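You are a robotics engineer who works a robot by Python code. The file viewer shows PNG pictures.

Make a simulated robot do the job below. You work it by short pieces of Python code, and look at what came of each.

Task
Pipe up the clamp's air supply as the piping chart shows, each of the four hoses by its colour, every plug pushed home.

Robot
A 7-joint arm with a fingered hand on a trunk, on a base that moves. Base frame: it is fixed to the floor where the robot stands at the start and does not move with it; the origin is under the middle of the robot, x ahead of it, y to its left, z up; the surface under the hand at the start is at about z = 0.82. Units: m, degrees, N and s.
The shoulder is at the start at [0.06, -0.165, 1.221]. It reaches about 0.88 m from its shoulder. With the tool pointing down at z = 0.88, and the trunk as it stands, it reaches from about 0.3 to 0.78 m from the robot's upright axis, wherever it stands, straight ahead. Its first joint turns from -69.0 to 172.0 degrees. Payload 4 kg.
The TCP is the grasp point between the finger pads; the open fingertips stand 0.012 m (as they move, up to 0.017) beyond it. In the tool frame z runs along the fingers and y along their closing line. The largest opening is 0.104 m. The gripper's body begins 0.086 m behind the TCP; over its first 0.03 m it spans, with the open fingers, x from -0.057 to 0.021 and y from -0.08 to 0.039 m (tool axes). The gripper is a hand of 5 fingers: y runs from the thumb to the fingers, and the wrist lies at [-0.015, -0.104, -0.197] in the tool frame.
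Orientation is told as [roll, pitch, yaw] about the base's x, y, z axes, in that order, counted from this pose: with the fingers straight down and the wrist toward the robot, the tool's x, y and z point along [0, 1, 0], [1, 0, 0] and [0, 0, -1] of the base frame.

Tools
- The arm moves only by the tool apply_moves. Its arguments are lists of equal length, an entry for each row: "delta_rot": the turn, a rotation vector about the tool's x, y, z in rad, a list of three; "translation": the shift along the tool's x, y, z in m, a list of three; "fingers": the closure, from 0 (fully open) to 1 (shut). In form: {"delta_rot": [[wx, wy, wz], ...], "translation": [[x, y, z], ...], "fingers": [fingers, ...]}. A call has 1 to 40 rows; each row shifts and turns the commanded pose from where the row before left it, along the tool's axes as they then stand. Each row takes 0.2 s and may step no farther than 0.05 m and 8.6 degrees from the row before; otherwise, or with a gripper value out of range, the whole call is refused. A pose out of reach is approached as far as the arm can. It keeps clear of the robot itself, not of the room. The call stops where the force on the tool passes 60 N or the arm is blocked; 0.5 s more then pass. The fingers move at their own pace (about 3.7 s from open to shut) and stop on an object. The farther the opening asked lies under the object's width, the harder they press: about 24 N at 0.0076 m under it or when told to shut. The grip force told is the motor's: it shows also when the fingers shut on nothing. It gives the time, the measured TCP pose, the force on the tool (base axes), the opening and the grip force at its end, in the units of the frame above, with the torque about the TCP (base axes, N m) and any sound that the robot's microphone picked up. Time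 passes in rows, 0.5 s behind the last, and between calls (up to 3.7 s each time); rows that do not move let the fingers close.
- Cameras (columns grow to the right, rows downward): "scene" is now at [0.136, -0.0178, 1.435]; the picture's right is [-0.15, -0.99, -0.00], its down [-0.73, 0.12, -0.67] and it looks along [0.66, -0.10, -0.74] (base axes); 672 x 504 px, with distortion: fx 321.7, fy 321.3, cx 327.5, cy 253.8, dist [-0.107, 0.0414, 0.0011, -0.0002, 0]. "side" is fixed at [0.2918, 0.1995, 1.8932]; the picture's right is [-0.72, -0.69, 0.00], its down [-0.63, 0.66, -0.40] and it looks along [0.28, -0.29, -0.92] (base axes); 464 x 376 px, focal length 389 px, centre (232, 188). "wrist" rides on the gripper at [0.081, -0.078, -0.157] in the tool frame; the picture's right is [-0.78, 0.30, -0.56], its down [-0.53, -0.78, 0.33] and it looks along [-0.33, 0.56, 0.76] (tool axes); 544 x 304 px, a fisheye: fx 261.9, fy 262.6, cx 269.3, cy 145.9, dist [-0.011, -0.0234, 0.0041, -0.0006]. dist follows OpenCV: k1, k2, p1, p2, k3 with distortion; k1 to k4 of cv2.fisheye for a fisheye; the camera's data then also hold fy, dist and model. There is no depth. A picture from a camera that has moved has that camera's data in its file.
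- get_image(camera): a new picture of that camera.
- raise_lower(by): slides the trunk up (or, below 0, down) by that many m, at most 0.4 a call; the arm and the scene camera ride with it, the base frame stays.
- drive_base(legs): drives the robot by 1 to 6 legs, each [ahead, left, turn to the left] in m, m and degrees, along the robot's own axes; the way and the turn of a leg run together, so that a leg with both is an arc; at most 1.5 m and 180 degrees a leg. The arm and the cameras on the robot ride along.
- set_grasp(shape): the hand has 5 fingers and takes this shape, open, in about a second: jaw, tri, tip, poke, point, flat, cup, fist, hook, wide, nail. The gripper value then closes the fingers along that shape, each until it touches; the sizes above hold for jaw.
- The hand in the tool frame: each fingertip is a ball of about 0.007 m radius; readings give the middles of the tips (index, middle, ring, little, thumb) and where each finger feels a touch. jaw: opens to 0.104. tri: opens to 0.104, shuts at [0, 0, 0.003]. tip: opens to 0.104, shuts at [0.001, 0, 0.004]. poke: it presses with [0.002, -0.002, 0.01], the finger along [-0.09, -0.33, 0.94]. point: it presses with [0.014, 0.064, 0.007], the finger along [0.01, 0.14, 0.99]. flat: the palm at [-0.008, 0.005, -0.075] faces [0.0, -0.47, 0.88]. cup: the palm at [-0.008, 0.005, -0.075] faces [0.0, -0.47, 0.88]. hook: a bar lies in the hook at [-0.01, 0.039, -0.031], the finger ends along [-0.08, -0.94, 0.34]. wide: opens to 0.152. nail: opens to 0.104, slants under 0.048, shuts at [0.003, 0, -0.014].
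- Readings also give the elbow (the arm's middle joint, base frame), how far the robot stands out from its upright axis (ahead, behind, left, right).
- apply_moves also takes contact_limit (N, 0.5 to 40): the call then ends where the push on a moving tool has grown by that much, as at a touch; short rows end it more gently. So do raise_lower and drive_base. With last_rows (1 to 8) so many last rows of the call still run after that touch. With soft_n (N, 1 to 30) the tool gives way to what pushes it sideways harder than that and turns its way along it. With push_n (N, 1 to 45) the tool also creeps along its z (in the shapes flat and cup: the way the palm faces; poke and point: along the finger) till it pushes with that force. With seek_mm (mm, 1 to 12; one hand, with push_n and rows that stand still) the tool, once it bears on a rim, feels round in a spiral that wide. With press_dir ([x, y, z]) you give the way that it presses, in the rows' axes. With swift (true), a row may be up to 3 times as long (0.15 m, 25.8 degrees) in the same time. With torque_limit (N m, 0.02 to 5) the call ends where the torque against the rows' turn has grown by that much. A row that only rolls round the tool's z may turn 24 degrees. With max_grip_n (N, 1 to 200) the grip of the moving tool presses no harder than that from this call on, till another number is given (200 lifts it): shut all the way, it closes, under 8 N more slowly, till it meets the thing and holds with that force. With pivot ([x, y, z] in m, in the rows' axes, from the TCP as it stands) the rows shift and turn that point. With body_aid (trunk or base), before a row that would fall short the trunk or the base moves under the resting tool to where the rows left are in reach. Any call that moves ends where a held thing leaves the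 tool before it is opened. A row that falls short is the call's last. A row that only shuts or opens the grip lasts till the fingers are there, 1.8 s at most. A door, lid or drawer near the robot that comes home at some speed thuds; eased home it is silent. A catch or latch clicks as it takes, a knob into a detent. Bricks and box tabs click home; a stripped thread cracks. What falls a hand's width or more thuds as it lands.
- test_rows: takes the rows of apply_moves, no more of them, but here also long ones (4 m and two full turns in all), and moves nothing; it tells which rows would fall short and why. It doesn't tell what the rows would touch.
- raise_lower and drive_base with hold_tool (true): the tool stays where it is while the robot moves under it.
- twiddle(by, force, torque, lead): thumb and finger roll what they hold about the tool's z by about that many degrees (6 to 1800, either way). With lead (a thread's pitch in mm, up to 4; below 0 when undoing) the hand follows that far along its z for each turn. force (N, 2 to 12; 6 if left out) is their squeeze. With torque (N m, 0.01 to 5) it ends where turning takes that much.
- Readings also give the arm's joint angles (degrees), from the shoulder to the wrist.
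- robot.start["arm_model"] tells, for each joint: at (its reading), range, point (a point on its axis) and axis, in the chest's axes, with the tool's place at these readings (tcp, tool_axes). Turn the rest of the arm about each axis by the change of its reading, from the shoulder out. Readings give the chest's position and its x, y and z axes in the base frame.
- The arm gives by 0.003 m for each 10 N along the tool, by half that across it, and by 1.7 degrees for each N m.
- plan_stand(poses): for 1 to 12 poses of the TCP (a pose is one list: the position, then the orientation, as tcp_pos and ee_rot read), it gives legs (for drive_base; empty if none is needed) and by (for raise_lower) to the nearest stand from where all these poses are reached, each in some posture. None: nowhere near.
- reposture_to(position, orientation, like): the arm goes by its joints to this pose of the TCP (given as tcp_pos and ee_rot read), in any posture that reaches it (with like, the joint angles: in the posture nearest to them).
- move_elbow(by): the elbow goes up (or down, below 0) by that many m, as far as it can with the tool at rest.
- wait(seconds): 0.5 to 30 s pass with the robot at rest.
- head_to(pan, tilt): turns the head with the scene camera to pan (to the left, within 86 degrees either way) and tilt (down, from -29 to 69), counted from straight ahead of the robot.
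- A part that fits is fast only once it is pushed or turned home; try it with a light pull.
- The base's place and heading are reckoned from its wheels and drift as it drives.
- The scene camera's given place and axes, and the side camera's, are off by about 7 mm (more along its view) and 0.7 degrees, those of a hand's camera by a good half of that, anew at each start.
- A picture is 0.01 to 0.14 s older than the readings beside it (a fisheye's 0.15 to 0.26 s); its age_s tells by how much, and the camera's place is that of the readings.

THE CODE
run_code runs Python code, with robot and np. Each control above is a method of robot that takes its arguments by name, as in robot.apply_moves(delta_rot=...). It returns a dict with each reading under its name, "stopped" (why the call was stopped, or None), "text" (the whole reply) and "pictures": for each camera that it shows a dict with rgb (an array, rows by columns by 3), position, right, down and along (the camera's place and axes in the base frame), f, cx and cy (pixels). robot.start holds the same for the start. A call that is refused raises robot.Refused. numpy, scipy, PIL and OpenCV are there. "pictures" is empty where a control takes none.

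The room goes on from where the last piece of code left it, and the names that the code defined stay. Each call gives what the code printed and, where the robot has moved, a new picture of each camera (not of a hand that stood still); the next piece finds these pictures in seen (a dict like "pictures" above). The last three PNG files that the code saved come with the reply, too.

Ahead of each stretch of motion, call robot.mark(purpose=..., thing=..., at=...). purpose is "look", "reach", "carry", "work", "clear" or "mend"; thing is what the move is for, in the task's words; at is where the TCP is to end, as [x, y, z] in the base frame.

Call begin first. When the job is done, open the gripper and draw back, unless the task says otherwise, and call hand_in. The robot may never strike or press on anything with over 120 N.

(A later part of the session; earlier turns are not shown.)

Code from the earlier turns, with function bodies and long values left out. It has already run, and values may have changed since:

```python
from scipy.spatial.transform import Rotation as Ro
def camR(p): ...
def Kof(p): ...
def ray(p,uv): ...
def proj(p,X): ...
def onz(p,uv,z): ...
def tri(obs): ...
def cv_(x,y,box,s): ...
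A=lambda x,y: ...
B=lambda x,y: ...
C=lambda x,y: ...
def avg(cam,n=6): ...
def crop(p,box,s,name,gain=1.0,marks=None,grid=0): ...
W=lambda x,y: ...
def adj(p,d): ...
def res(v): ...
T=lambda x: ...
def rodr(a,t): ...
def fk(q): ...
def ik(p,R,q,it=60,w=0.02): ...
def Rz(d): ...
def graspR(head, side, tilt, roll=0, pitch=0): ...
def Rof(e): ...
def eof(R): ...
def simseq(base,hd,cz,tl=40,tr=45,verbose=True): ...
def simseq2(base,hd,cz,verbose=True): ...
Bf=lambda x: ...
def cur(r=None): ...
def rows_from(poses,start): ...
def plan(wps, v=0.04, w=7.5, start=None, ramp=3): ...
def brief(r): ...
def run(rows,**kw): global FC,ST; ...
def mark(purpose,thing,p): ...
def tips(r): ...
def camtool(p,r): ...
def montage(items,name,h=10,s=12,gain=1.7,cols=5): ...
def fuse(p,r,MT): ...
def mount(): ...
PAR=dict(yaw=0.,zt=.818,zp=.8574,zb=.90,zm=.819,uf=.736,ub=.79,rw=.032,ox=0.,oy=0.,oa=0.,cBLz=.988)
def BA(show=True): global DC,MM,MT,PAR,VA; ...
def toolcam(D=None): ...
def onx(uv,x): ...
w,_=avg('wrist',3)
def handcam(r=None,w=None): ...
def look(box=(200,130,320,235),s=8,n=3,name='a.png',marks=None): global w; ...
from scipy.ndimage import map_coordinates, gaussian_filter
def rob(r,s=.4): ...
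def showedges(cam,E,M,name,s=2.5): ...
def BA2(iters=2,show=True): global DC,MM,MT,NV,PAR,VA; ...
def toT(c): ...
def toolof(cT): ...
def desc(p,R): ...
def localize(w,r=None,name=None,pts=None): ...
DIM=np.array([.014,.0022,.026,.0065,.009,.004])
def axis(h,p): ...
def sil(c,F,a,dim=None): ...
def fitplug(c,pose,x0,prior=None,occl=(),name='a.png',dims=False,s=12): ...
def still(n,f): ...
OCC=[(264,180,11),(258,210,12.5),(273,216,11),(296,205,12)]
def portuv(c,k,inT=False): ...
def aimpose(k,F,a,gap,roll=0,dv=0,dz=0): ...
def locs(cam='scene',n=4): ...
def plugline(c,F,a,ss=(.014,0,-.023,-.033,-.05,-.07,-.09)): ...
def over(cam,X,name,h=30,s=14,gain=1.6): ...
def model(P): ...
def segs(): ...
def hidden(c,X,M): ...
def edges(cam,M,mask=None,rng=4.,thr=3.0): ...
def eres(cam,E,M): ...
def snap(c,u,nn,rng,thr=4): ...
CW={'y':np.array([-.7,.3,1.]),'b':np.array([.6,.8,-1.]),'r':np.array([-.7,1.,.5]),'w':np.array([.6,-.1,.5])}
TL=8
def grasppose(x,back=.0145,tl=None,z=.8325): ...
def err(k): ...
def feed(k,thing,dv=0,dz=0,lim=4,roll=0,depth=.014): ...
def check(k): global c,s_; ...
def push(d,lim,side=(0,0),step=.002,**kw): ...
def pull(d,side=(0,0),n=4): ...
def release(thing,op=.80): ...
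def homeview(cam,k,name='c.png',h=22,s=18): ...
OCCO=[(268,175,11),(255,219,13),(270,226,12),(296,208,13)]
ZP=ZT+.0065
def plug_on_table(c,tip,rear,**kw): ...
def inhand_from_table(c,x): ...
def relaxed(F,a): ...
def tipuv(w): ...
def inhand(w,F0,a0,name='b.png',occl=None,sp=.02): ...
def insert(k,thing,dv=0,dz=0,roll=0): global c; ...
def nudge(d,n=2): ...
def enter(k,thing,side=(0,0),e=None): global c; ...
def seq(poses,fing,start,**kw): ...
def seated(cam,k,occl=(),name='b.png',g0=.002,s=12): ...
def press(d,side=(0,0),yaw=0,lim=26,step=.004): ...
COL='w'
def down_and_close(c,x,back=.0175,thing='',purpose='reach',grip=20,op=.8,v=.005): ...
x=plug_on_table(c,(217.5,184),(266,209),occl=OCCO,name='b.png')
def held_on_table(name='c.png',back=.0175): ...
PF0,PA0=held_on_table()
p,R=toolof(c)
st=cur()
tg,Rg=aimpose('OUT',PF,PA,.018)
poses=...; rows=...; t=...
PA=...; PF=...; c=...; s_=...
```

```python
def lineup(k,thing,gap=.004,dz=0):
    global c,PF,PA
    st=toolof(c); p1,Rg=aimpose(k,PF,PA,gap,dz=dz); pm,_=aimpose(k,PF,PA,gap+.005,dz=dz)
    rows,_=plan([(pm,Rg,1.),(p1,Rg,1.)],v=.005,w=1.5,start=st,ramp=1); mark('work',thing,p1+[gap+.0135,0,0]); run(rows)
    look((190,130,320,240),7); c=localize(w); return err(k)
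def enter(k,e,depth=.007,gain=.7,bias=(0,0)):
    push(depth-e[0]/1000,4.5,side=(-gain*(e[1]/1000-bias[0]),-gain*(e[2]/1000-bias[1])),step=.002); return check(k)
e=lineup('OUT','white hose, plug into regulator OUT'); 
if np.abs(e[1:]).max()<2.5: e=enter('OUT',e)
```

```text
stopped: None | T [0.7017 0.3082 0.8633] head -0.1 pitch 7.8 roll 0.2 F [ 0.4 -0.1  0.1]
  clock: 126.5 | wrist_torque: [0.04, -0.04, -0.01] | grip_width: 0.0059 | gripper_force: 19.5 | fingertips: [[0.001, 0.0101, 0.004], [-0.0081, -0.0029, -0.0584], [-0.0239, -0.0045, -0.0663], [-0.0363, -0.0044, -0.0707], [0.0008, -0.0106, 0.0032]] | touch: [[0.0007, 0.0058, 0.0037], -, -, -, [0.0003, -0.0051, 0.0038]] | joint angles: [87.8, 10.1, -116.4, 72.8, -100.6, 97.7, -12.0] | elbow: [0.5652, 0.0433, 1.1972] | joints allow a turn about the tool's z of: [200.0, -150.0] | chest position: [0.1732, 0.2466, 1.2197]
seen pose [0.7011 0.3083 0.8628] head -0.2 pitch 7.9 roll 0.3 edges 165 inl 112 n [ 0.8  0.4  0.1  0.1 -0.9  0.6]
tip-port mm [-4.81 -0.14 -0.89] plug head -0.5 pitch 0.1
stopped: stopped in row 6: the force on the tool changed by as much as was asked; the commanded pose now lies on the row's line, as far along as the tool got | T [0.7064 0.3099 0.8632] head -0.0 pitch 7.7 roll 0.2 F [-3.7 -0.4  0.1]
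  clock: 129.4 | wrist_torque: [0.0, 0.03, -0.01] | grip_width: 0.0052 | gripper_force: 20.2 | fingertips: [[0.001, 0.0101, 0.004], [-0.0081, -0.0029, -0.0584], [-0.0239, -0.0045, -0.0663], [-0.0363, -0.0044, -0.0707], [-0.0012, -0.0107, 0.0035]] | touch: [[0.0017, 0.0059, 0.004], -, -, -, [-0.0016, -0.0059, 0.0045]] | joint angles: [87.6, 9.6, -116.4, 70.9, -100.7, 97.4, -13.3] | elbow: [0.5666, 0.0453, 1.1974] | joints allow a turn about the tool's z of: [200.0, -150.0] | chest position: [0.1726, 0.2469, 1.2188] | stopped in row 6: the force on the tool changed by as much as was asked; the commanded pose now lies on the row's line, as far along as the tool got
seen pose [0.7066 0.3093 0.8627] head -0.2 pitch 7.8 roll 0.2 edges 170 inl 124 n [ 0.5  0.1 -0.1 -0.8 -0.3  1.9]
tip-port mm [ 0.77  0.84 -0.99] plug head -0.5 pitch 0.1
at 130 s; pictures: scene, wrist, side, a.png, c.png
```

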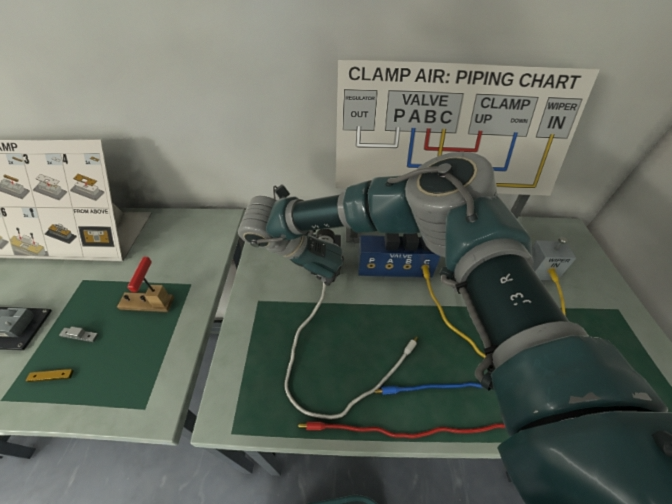

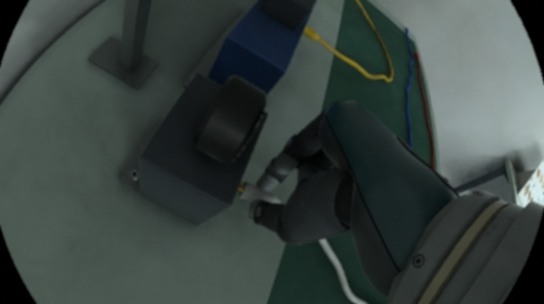

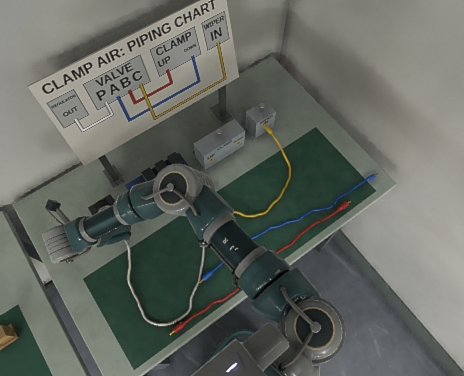

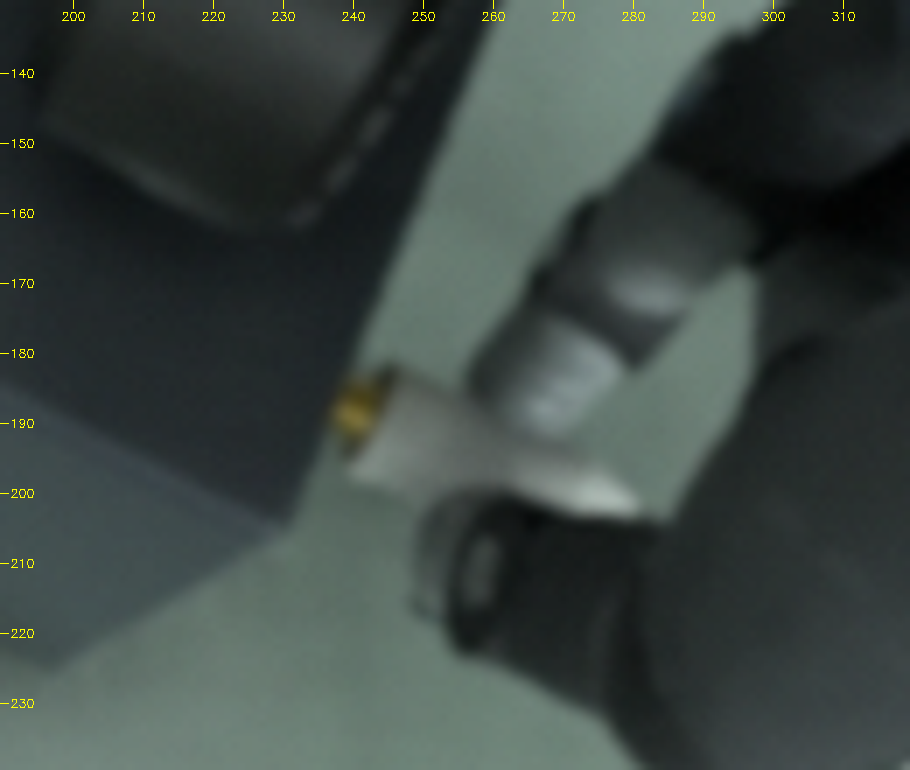

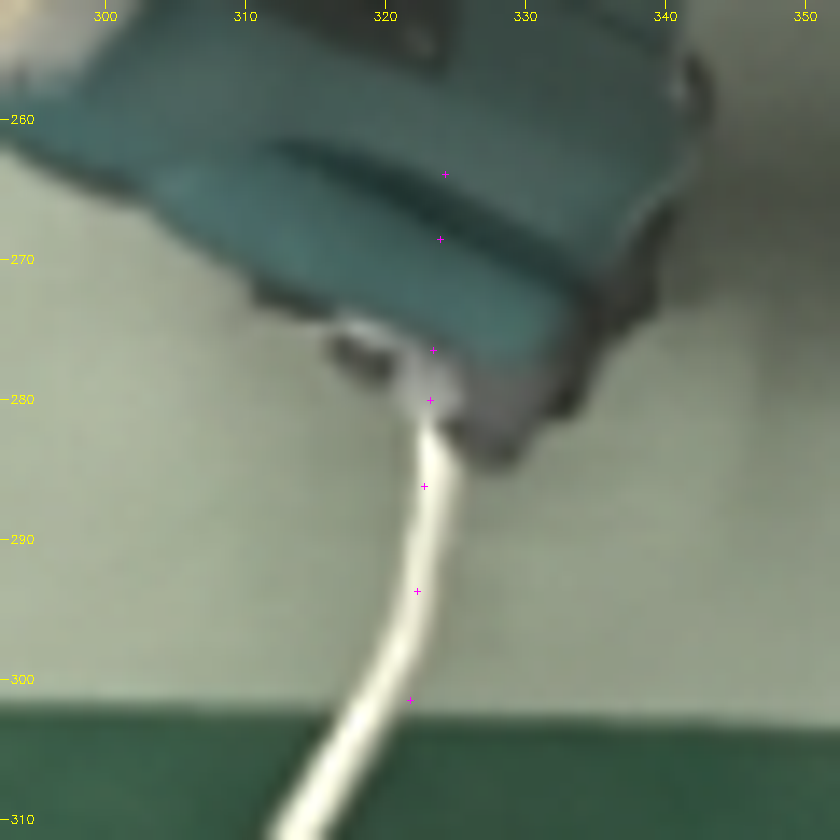

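```python
w_contact=w; c_contact=c; s_contact=s_
mark('mend','white hose, plug into regulator OUT',toolof(c)[0]+[-.011,0,0])
nudge([(-.004,0,0),(-.009,0,0),(-.012,0,0)]); look((215,165,295,215),14,n=10); c=localize(w); PF,PA=inhand(w,PF0,PA0); err('OUT'); s_=locs(n=10); over(s_,plugline(c,PF,PA),'c.png',h=22,s=18,gain=1.1)
f=w['f32']; g=f[...,1]-.5*(f[...,0]+f[...,2])*1.02; sub=g[165:215,215:295]; lo,hi=np.percentile(sub,[2,98])
crop({'rgb':np.repeat(np.clip((g-lo)/(hi-lo)*255,0,255)[...,None],3,2).astype(np.uint8)},(215,165,295,215),14,'d.png',1,None,10);
```

```text
stopped: None | T [0.6959 0.3078 0.8644] head -0.3 pitch 7.9 roll 0.3 F [-0.1 -0.6  0.5]
  clock: 130.8 | wrist_torque: [-0.01, -0.03, 0.03] | grip_width: 0.0052 | gripper_force: 20.1 | fingertips: [[0.0008, 0.0092, 0.0044], [-0.0081, -0.0029, -0.0584], [-0.0239, -0.0045, -0.0663], [-0.0363, -0.0044, -0.0707], [0.0023, -0.0115, 0.0043]] | touch: [[0.0017, 0.0051, 0.0049], -, -, -, [0.002, -0.0063, 0.0049]] | joint angles: [88.0, 10.6, -116.2, 74.4, -100.5, 98.0, -10.8] | elbow: [0.5643, 0.0409, 1.1988] | joints allow a turn about the tool's z of: [200.0, -150.0] | chest position: [0.1739, 0.2474, 1.2194]
seen pose [0.6951 0.3083 0.864 ] head -0.2 pitch 7.9 roll 0.2 edges 167 inl 123 n [ 0.7  0.5 -0.3 -0.2 -0.5  0.6]
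shift mm [ 0.05 -0.45  0.12] pitch/yaw deg [0.2 4.7] front [ 0.0166 -0.0014  0.0072] axis [0.9898 0.0022 0.1423] tip [ 0.0305 -0.0014  0.0092]
tip-port mm [-10.28   0.     0.09] plug head -0.3 pitch -0.2
at 136 s; pictures: scene, wrist, side, b.png, c.png, d.png
```

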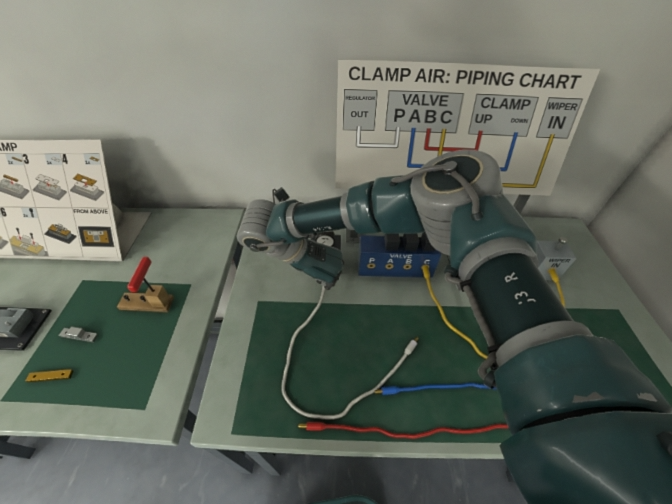

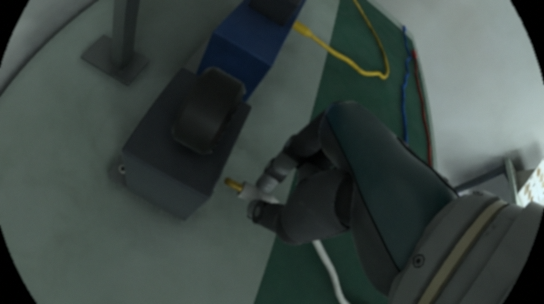

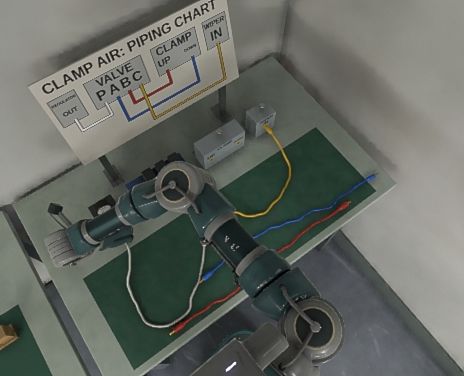

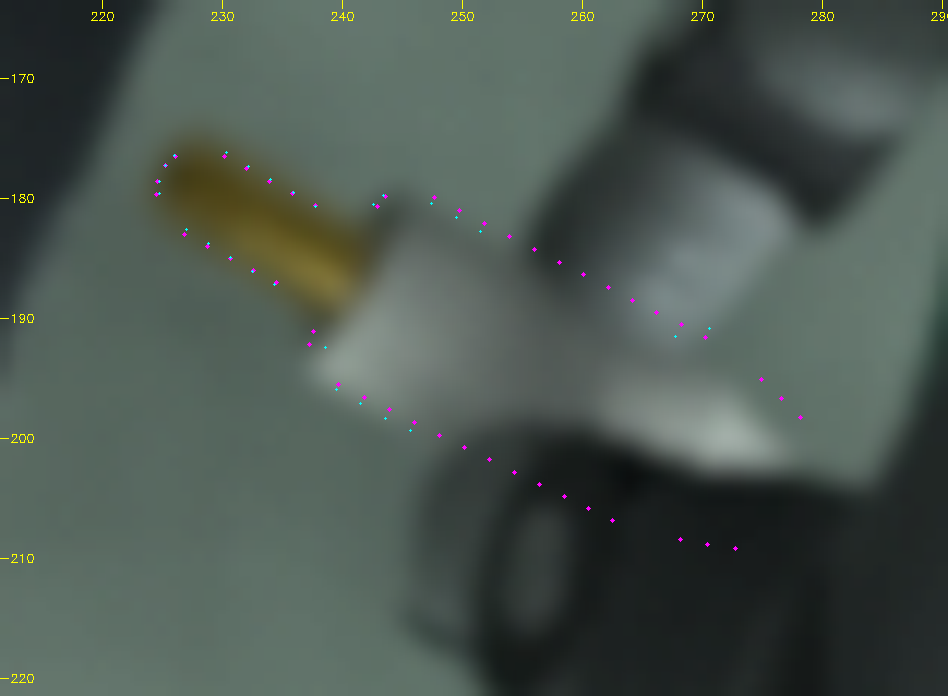

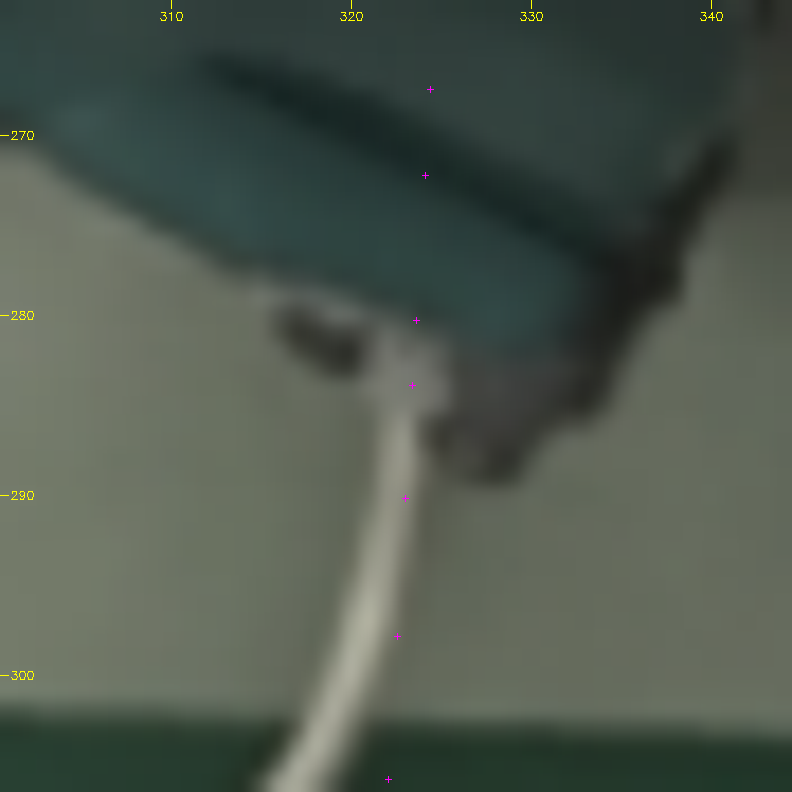

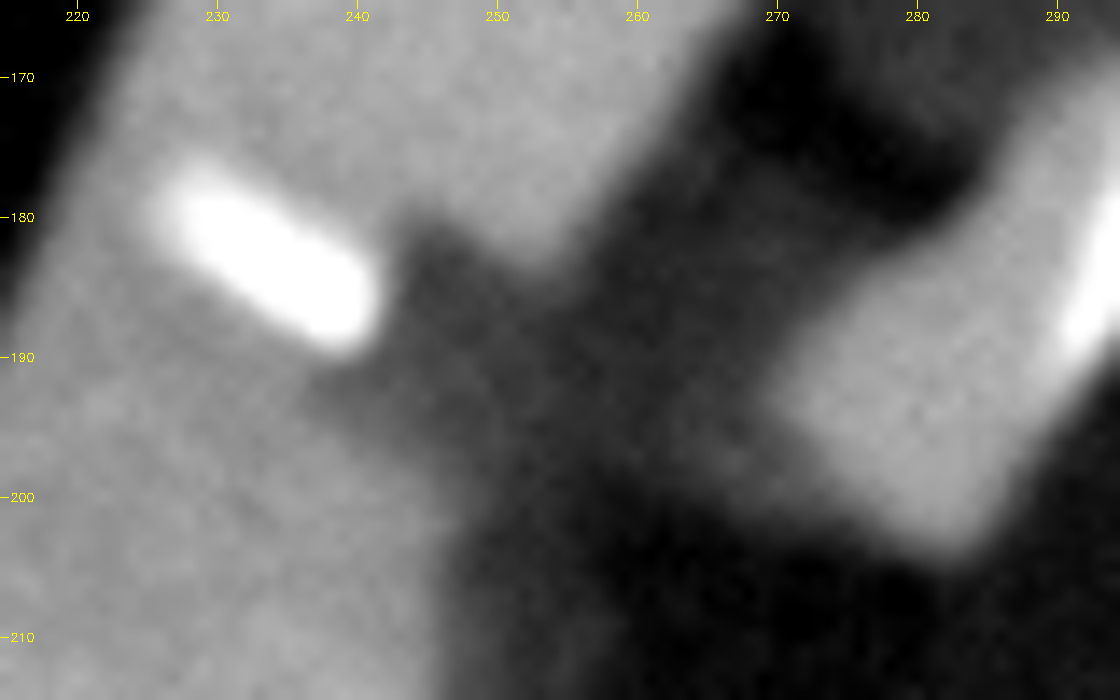

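```python
def snap(c,u,nn,rng,thr=4):
    img=gaussian_filter(c['f32'] if 'f32' in c else c['rgb'].astype(float),(.5,.5,0)); ss=np.arange(-rng-1,rng+1.01,.25); out=np.full_like(u,np.nan)
    for j,(ui,n) in enumerate(zip(u,nn)):
        if HALF is not None and (ui-HALF[0])@HALF[1]<2.5: continue
        q=ui+ss[:,None]*n; pr=np.stack([map_coordinates(img[...,k],[q[:,1],q[:,0]],order=1) for k in range(3)],1)
        if j>=44 or j%22<5: f=pr[:,2]+.5*pr[:,1]-.85*pr[:,0]
        else: f=pr@CW[COL]
        g=f[4:]-f[:-4]; sg=ss[2:-2]; i=g.argmax()
        if g[i]<thr*.6 or i<2 or i>len(g)-3: continue
        wv=np.clip(g-.6*g[i],0,None)*(np.abs(sg-sg[i])<1.8); out[j]=ui+n*(wv@sg/wv.sum())
    return out
HALF=None; CW['w']=np.array([-2.2,2.9,-.9])
def inhand(w,F0,a0,name='b.png',cam=None,sp=.02):
    global HALF
    tc=toolcam(); tc['rgb']=w['rgb']; tc['f32']=w['f32']
    if cam is not None:
        v=toolof(cam)[0][1]+.022; uf=np.interp(v,[T(MM['IN'])[1],T(MM['OUT'])[1]],[T(MM['IN'])[0],T(MM['OUT'])[0]])
        e=proj(cam,[[uf,v-.005,PAR['zb']],[uf,v+.005,PAR['zb']]]); d=e[1]-e[0]; n=np.array([d[1],-d[0]])/np.linalg.norm(d); HALF=(e.mean(0),n*np.sign(n[0]))
    s0=F0[0]/a0[0]; G0=F0-a0*s0
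    def pose(x):
        a=Ro.from_rotvec([0,x[3],x[4]]).apply(a0); return G0+[0,x[1],x[2]]+(s0+x[0])*a,a
    Y=tipuv(w); ys=np.linspace(-.25,.25,51); sc_=[]
    for y in ys:
        F,a=pose([0,0,0,0,y]); u=proj(tc,[F+s*a+[0,o,0] for s in (.001,.003,.005,.007,.009,.011) for o in (-.002,-.001,0,.001,.002)]); sc_.append(np.clip(map_coordinates(Y,[u[:,1],u[:,0]],order=1),-25,None).mean())
    x=fitplug(tc,pose,[0,0,0,0,ys[np.argmax(sc_)]],prior=lambda x:x/np.array([.0008,.0009,.0004,sp,.1]),occl=OCC,name=name); HALF=None
    F,a=pose(x); print('shift mm',(x[:3]*1000).round(2),'pitch/yaw deg',np.degrees(x[3:]).round(1),'front',F,'axis',a,'tip',F+DIM[0]*a); return F,a
PF,PA=inhand(w,PF0,PA0,cam=c,sp=.1,name='a.png'); err('OUT')
PF,PA=inhand(w,PF0,PA0,cam=c); err('OUT'); over(s_,plugline(c,PF,PA),'d.png',h=22,s=18,gain=1.1)
F_,A_=inhand(w_contact,PF0,PA0,cam=c_contact,name='c.png'); print((plugline(c_contact,F_,A_)[0]-T(MM['OUT']))*1000)
```

```text
shift mm [-0.09 -2.06  0.23] pitch/yaw deg [-0.6  9.2] front [ 0.0164 -0.0017  0.0075] axis [0.9847 0.0803 0.1549] tip [ 0.0302 -0.0006  0.0096]
tip-port mm [-10.51  -0.78  -0.43] plug head -4.8 pitch -1.0
shift mm [-0.07 -2.06  0.23] pitch/yaw deg [-0.  9.] front [ 0.0165 -0.0018  0.0073] axis [0.9863 0.0761 0.1462] tip [ 0.0303 -0.0007  0.0094]
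tip-port mm [-10.48  -0.66  -0.16] plug head -4.6 pitch -0.5
shift mm [ 0.13 -1.15  0.16] pitch/yaw deg [-0.   1.6] front [ 0.0167 -0.003   0.0073] axis [ 0.988  -0.0518  0.1454] tip [ 0.0305 -0.0038  0.0093]
[ 1.3436  3.3365 -1.4007]
at 136 s; pictures: b.png, d.png, c.png
```

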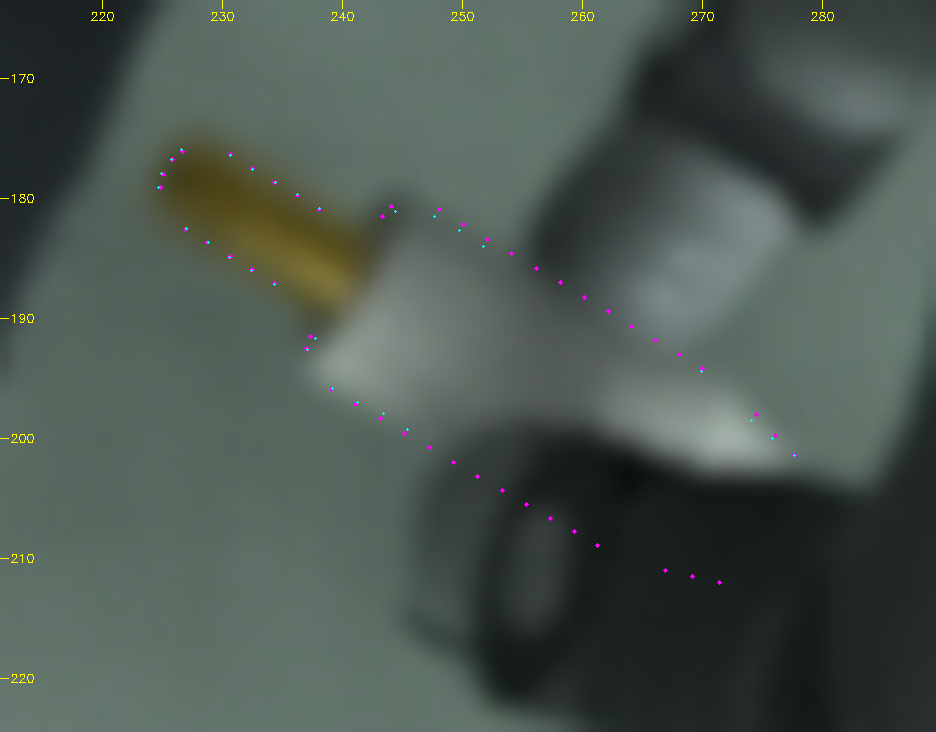

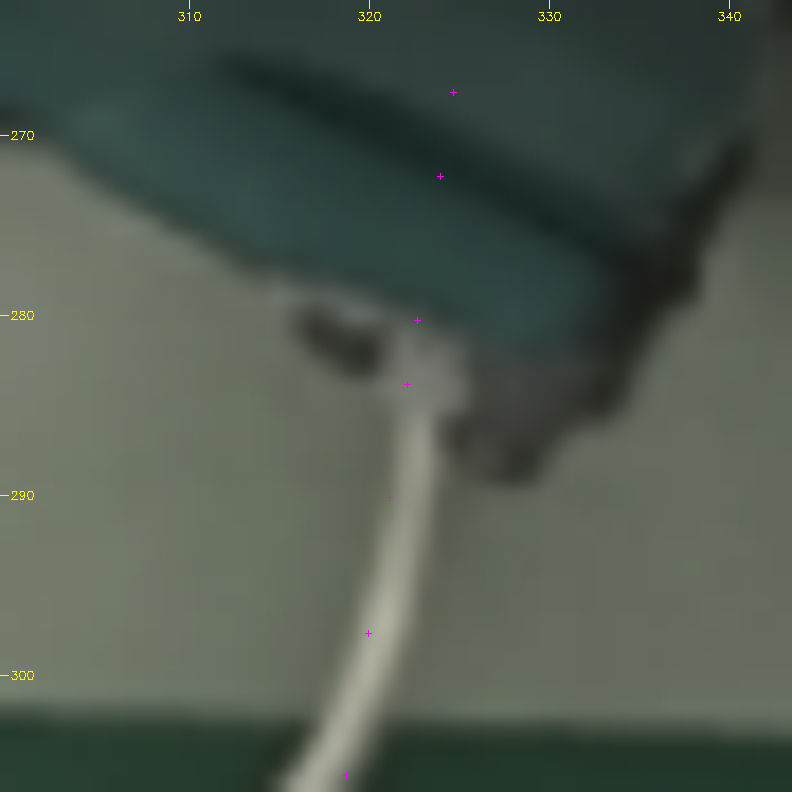

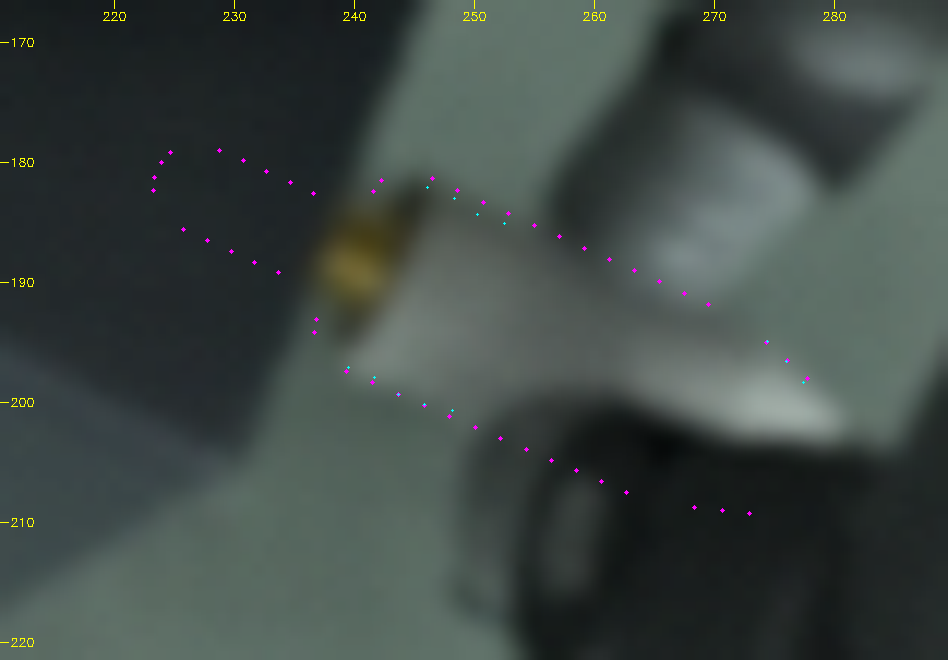

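```python
p,R=toolof(c); tg=np.array([.680,.309,.8335]); Rg=graspR(0,1,TL)
mark('mend','white hose, level the plug',tg)
rows,_=plan([(tg+[0,0,.012],Rg,1.),(tg,Rg,1.)],v=.005,start=(p,R),ramp=1)
dn=(Rg.T@[0,0,-.0012]).tolist()
for i in range(4): rows['translation'].append(dn); rows['delta_rot'].append([0,0,0]); rows['fingers'].append(1.)
run(rows,contact_limit=6)
look((205,155,305,225),11); c=localize(w); PF0,PA0=held_on_table()
```

```text
stopped: stopped in row 12: the force on the tool changed by as much as was asked; the commanded pose now lies on the row's line, as far along as the tool got | T [0.6818 0.3101 0.8335] head 0.3 pitch 7.8 roll -0.2 F [ 1.1 -0.4  1.5]
  clock: 139.7 | wrist_torque: [0.01, 0.0, 0.01] | grip_width: 0.0052 | gripper_force: 19.9 | fingertips: [[0.0008, 0.0092, 0.0044], [-0.0081, -0.0029, -0.0584], [-0.0239, -0.0045, -0.0663], [-0.0363, -0.0044, -0.0707], [0.0004, -0.011, 0.0031]] | touch: [[0.0008, 0.0055, 0.0043], -, -, -, [0.0013, -0.007, 0.0047]] | joint angles: [85.0, 9.5, -117.6, 74.4, -102.2, 96.4, -8.5] | elbow: [0.564, 0.0494, 1.1804] | joints allow a turn about the tool's z of: [200.0, -160.0] | chest position: [0.1735, 0.2474, 1.2194] | stopped in row 12: the force on the tool changed by as much as was asked; the commanded pose now lies on the row's line, as far along as the tool got
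seen pose [0.6812 0.3098 0.8333] head 0.3 pitch 7.9 roll -0.2 edges 140 inl 105 n [ 0.5 -0.4  0.8 -0.2 -0.4  0.7]
plug front u,v,head [ 0.6981  0.3117 -1.1205]
in hand: front [ 0.0158 -0.0019  0.0085] axis [0.9902 0.0244 0.1378] at x=0 [ 0.     -0.0023  0.0063]
at 140 s; pictures: scene, wrist, side, a.png, c.png
```

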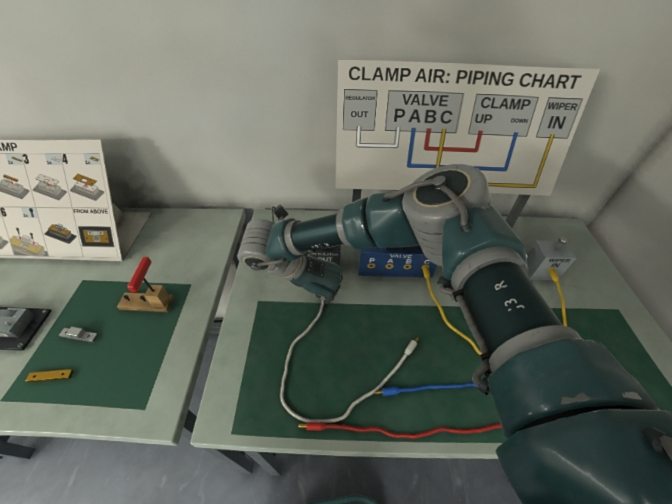

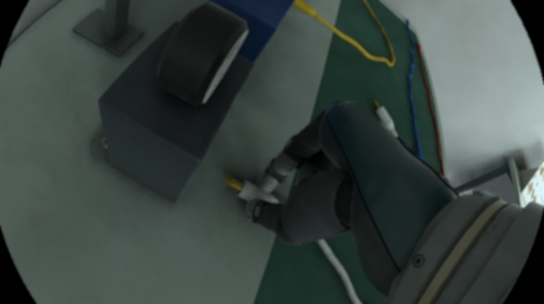

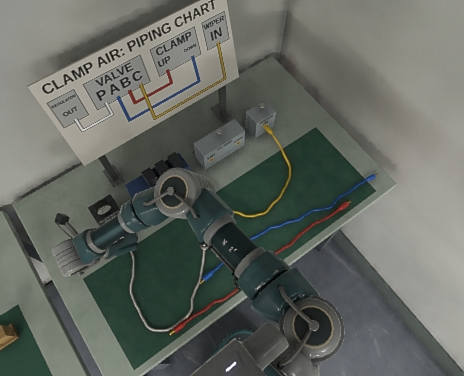

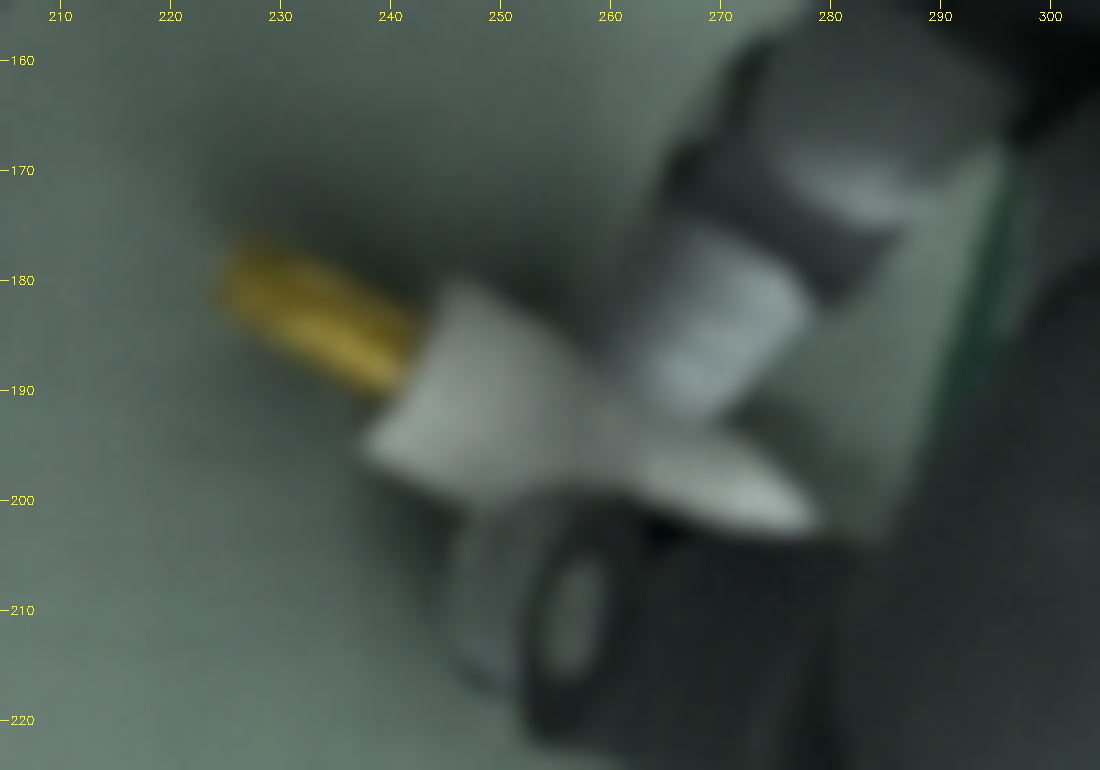

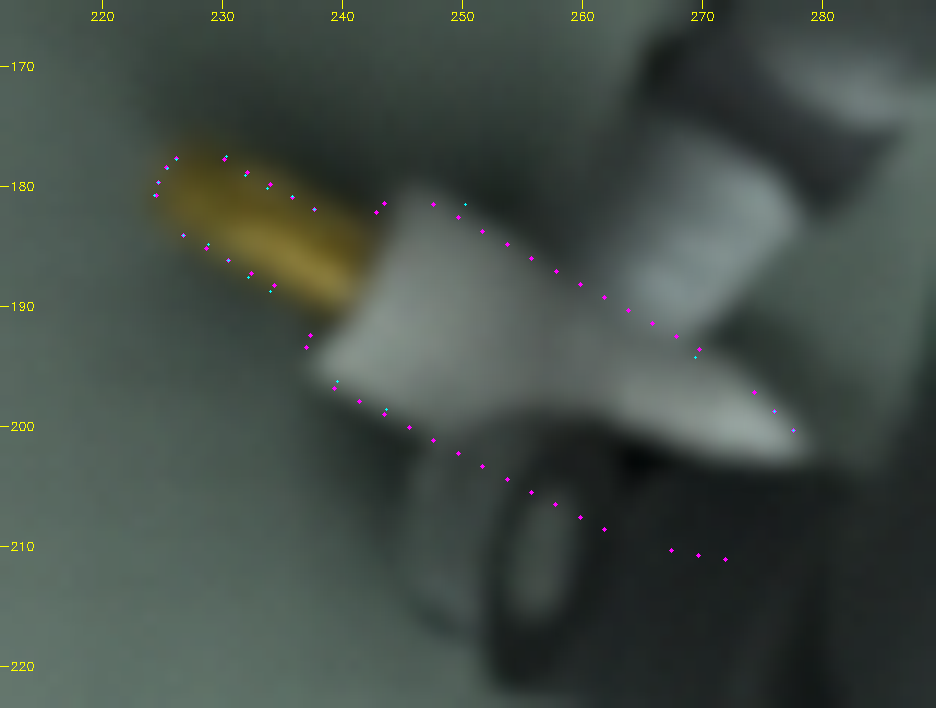

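```python
p,R=toolof(c)
seq([(p,R),(p,R),(p+[0,0,-.0012],R),(p+[0,0,-.0027],R),(p+[0,0,-.0027],R)],[1.]*5,(p,R),max_grip_n=2)
run(still(2,1.),max_grip_n=24)
look((205,155,305,225),11); c=localize(w); PF0,PA0=held_on_table()
```

```text
stopped: None | T [0.6825 0.3105 0.8314] head 0.3 pitch 7.8 roll -0.2 F [0.7 1.  5.5]
  clock: 141.1 | wrist_torque: [0.04, 0.01, -0.01] | grip_width: 0.0074 | gripper_force: 2.3 | fingertips: [[0.0017, 0.0116, 0.0045], [-0.0077, -0.0031, -0.0542], [-0.0249, -0.0055, -0.0609], [-0.0372, -0.0073, -0.0671], [0.0011, -0.0125, 0.0023]] | touch: [[0.0008, 0.0067, 0.0051], -, -, -, [-0.0004, -0.0081, 0.0056]] | joint angles: [84.9, 9.5, -117.6, 74.3, -102.3, 96.3, -8.6] | elbow: [0.564, 0.0494, 1.1804] | joints allow a turn about the tool's z of: [200.0, -160.0] | chest position: [0.1729, 0.2472, 1.2192]
stopped: None | T [0.6822 0.3105 0.8312] head 0.3 pitch 7.8 roll -0.2 F [-0.2  0.5  4.8]
  clock: 142.0 | mean force: [0.44, 0.91, 4.64] | wrist_torque: [-0.03, 0.0, -0.04] | grip_width: 0.0068 | gripper_force: 24.2 | fingertips: [[0.0023, 0.0094, 0.0036], [-0.0088, -0.0023, -0.057], [-0.0254, -0.0049, -0.0639], [-0.0361, -0.0061, -0.0688], [0.0011, -0.0105, 0.0035]] | touch: [[0.0018, 0.0066, 0.0041], -, -, -, [0.0008, -0.0062, 0.0033]] | joint angles: [84.9, 9.5, -117.6, 74.3, -102.2, 96.3, -8.6] | elbow: [0.564, 0.0494, 1.1804] | joints allow a turn about the tool's z of: [200.0, -160.0] | chest position: [0.1728, 0.2473, 1.2192]
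seen pose [0.6808 0.3094 0.832 ] head 0.3 pitch 7.9 roll -0.2 edges 139 inl 106 n [ 1.6 -0.7  0.4 -0.1 -0.5  0.2]
plug front u,v,head [ 0.6982  0.3103 -1.0821]
in hand: front [ 0.0166 -0.0008  0.0073] axis [0.9902 0.0229 0.1377] at x=0 [ 0.     -0.0012  0.005 ]
at 142 s; pictures: scene, wrist, side, a.png, c.png
```

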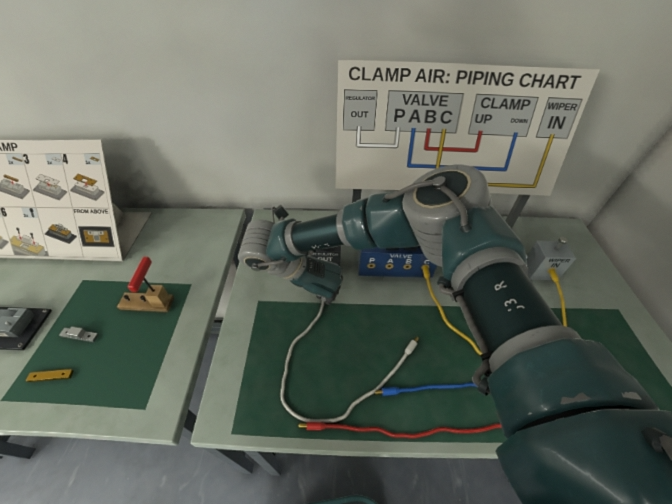

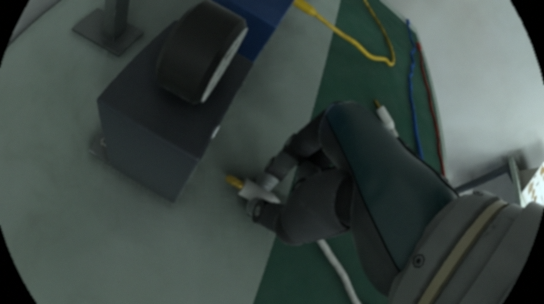

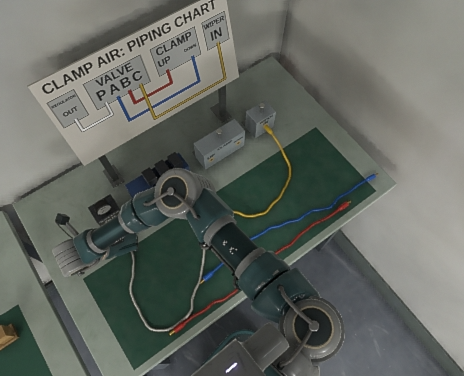

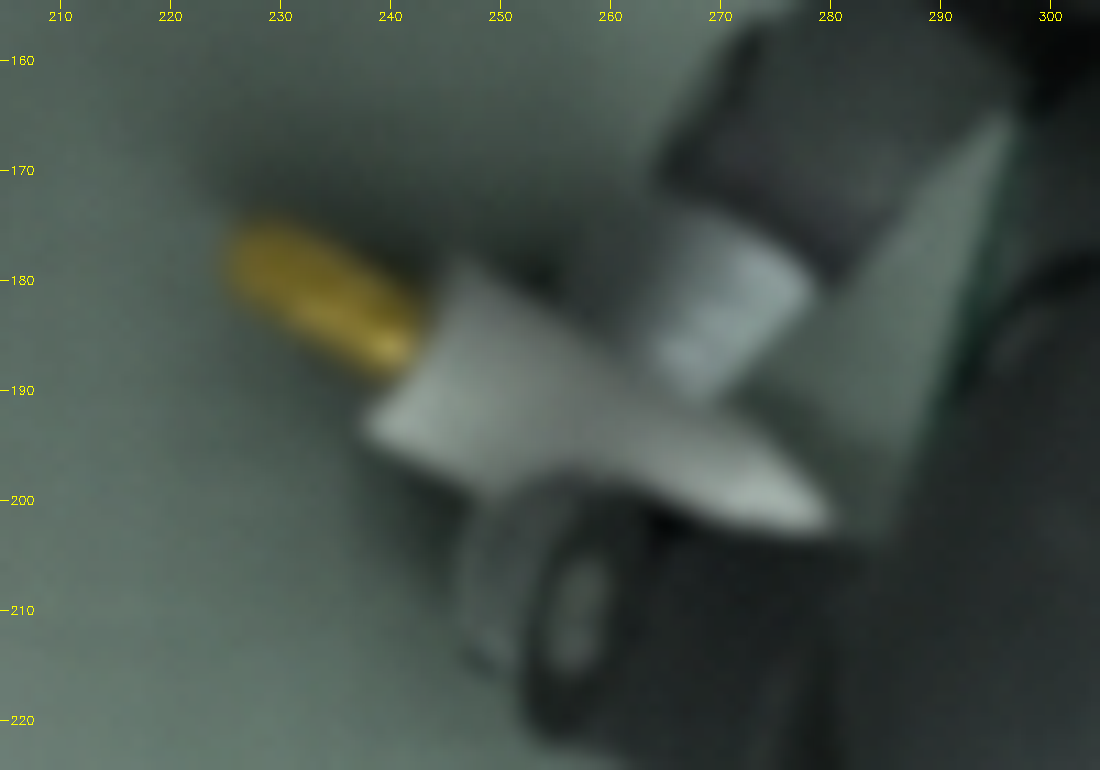

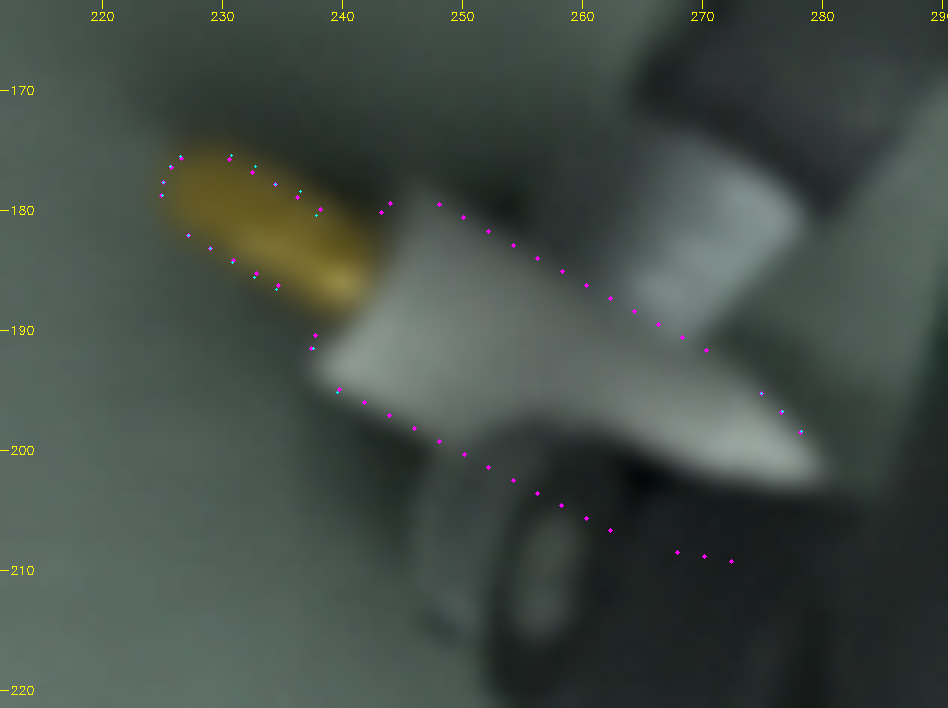

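```python
p,R=toolof(c); p=p-[0,0,.0015]; tg,Rg=aimpose('OUT',PF0,PA0,.009)
rows,_=plan([(tg+[-.009,0,-.002],Rg,1.),(tg,Rg,1.)],v=.011,w=3,start=(p,R),ramp=2)
mark('mend','white hose, plug to regulator OUT',tg); run(rows)
def measure(k,n=3):
    global c,PF,PA,s_
    look((205,155,305,225),9,n=n); c=localize(w); PF,PA=inhand(w,PF0,PA0,cam=c); e=err(k); s_=locs(); over(s_,plugline(c,PF,PA),'c.png',h=22,s=14,gain=1.3); return e
e=measure('OUT')
```

```text
stopped: None | T [0.6964 0.3103 0.8633] head 1.4 pitch 7.6 roll 0.0 F [-0.7 -0.1 -0.7]
  clock: 143.5 | wrist_torque: [0.04, 0.01, 0.01] | grip_width: 0.0067 | gripper_force: 10.4 | fingertips: [[0.0009, 0.0097, 0.003], [-0.0083, -0.0038, -0.0538], [-0.0249, -0.0061, -0.0619], [-0.0374, -0.0066, -0.0673], [-0.0004, -0.0114, 0.0034]] | touch: [[0.0005, 0.0063, 0.0047], -, -, -, [0.0003, -0.008, 0.0053]] | joint angles: [87.9, 10.4, -116.5, 74.3, -101.1, 97.8, -12.1] | elbow: [0.568, 0.0401, 1.1986] | joints allow a turn about the tool's z of: [200.0, -150.0] | chest position: [0.1724, 0.2465, 1.2194]
seen pose [0.6959 0.3096 0.863 ] head 1.3 pitch 7.6 roll -0.1 edges 170 inl 123 n [ 0.7  0.   0.5  0.1 -0.3  1.3]
shift mm [-0.4  -1.32  0.11] pitch/yaw deg [-0.1  2.4] front [ 0.0161 -0.0015  0.0074] axis [0.9881 0.0652 0.139 ] tip [ 0.03   -0.0006  0.0094]
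tip-port mm [-9.98  1.23 -1.36] plug head -2.5 pitch -0.4
at 146 s; pictures: scene, wrist, side, a.png, b.png, c.png
```

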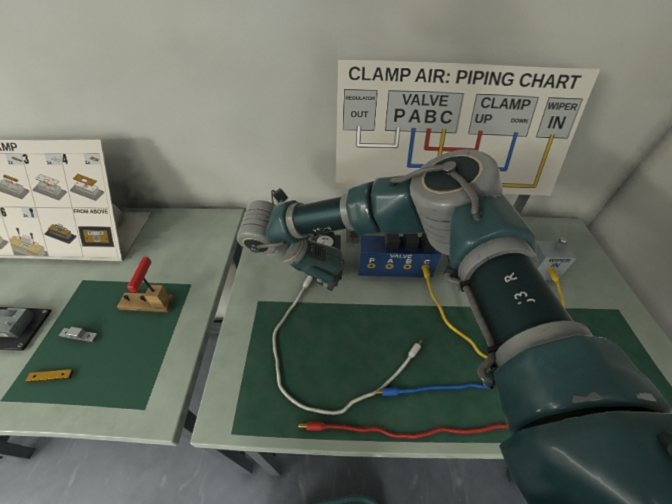

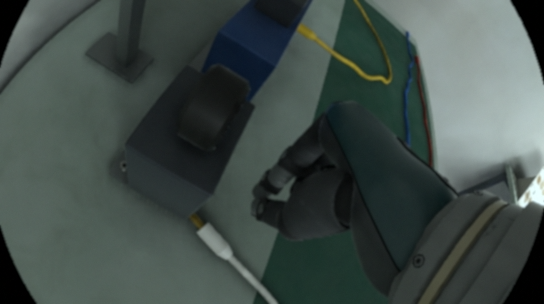

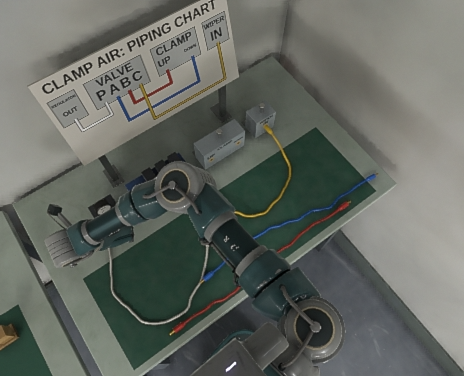

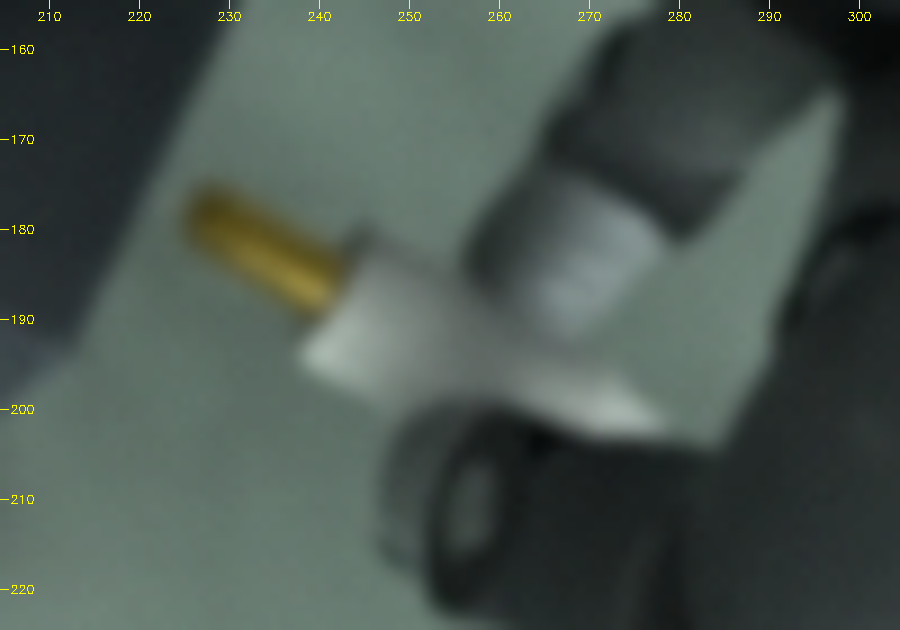

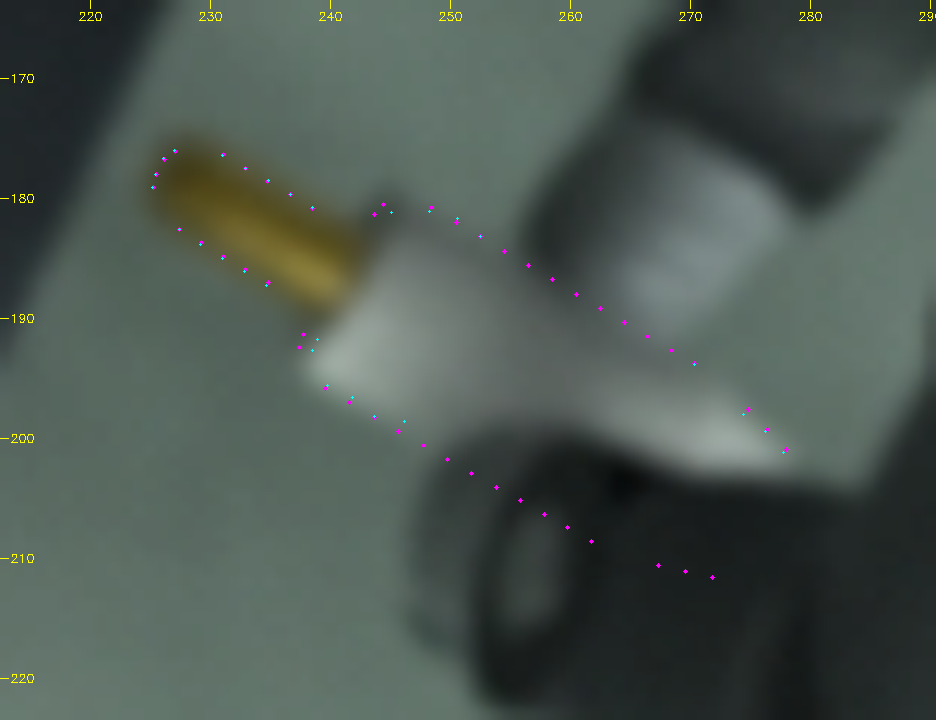

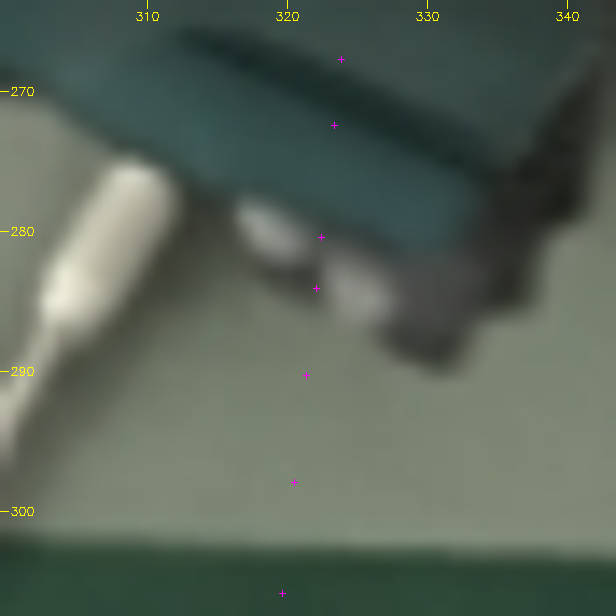

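```python
look((170,195,260,285),11); c=localize(w)
CW['w']=np.array([-.6,.1,-.5])
x=plug_on_table(c,(191,213.5),(231,258),name='b.png',occl=[(188,210,7)],s=11)
```

```text
seen pose [0.6961 0.3088 0.863 ] head 1.3 pitch 7.7 roll -0.1 edges 167 inl 117 n [ 0.9 -0.5  0.8  0.8 -0.6  2. ]
plug front u,v,head [  0.7232   0.3453 -21.9684]
at 146 s; pictures: a.png, b.png
```

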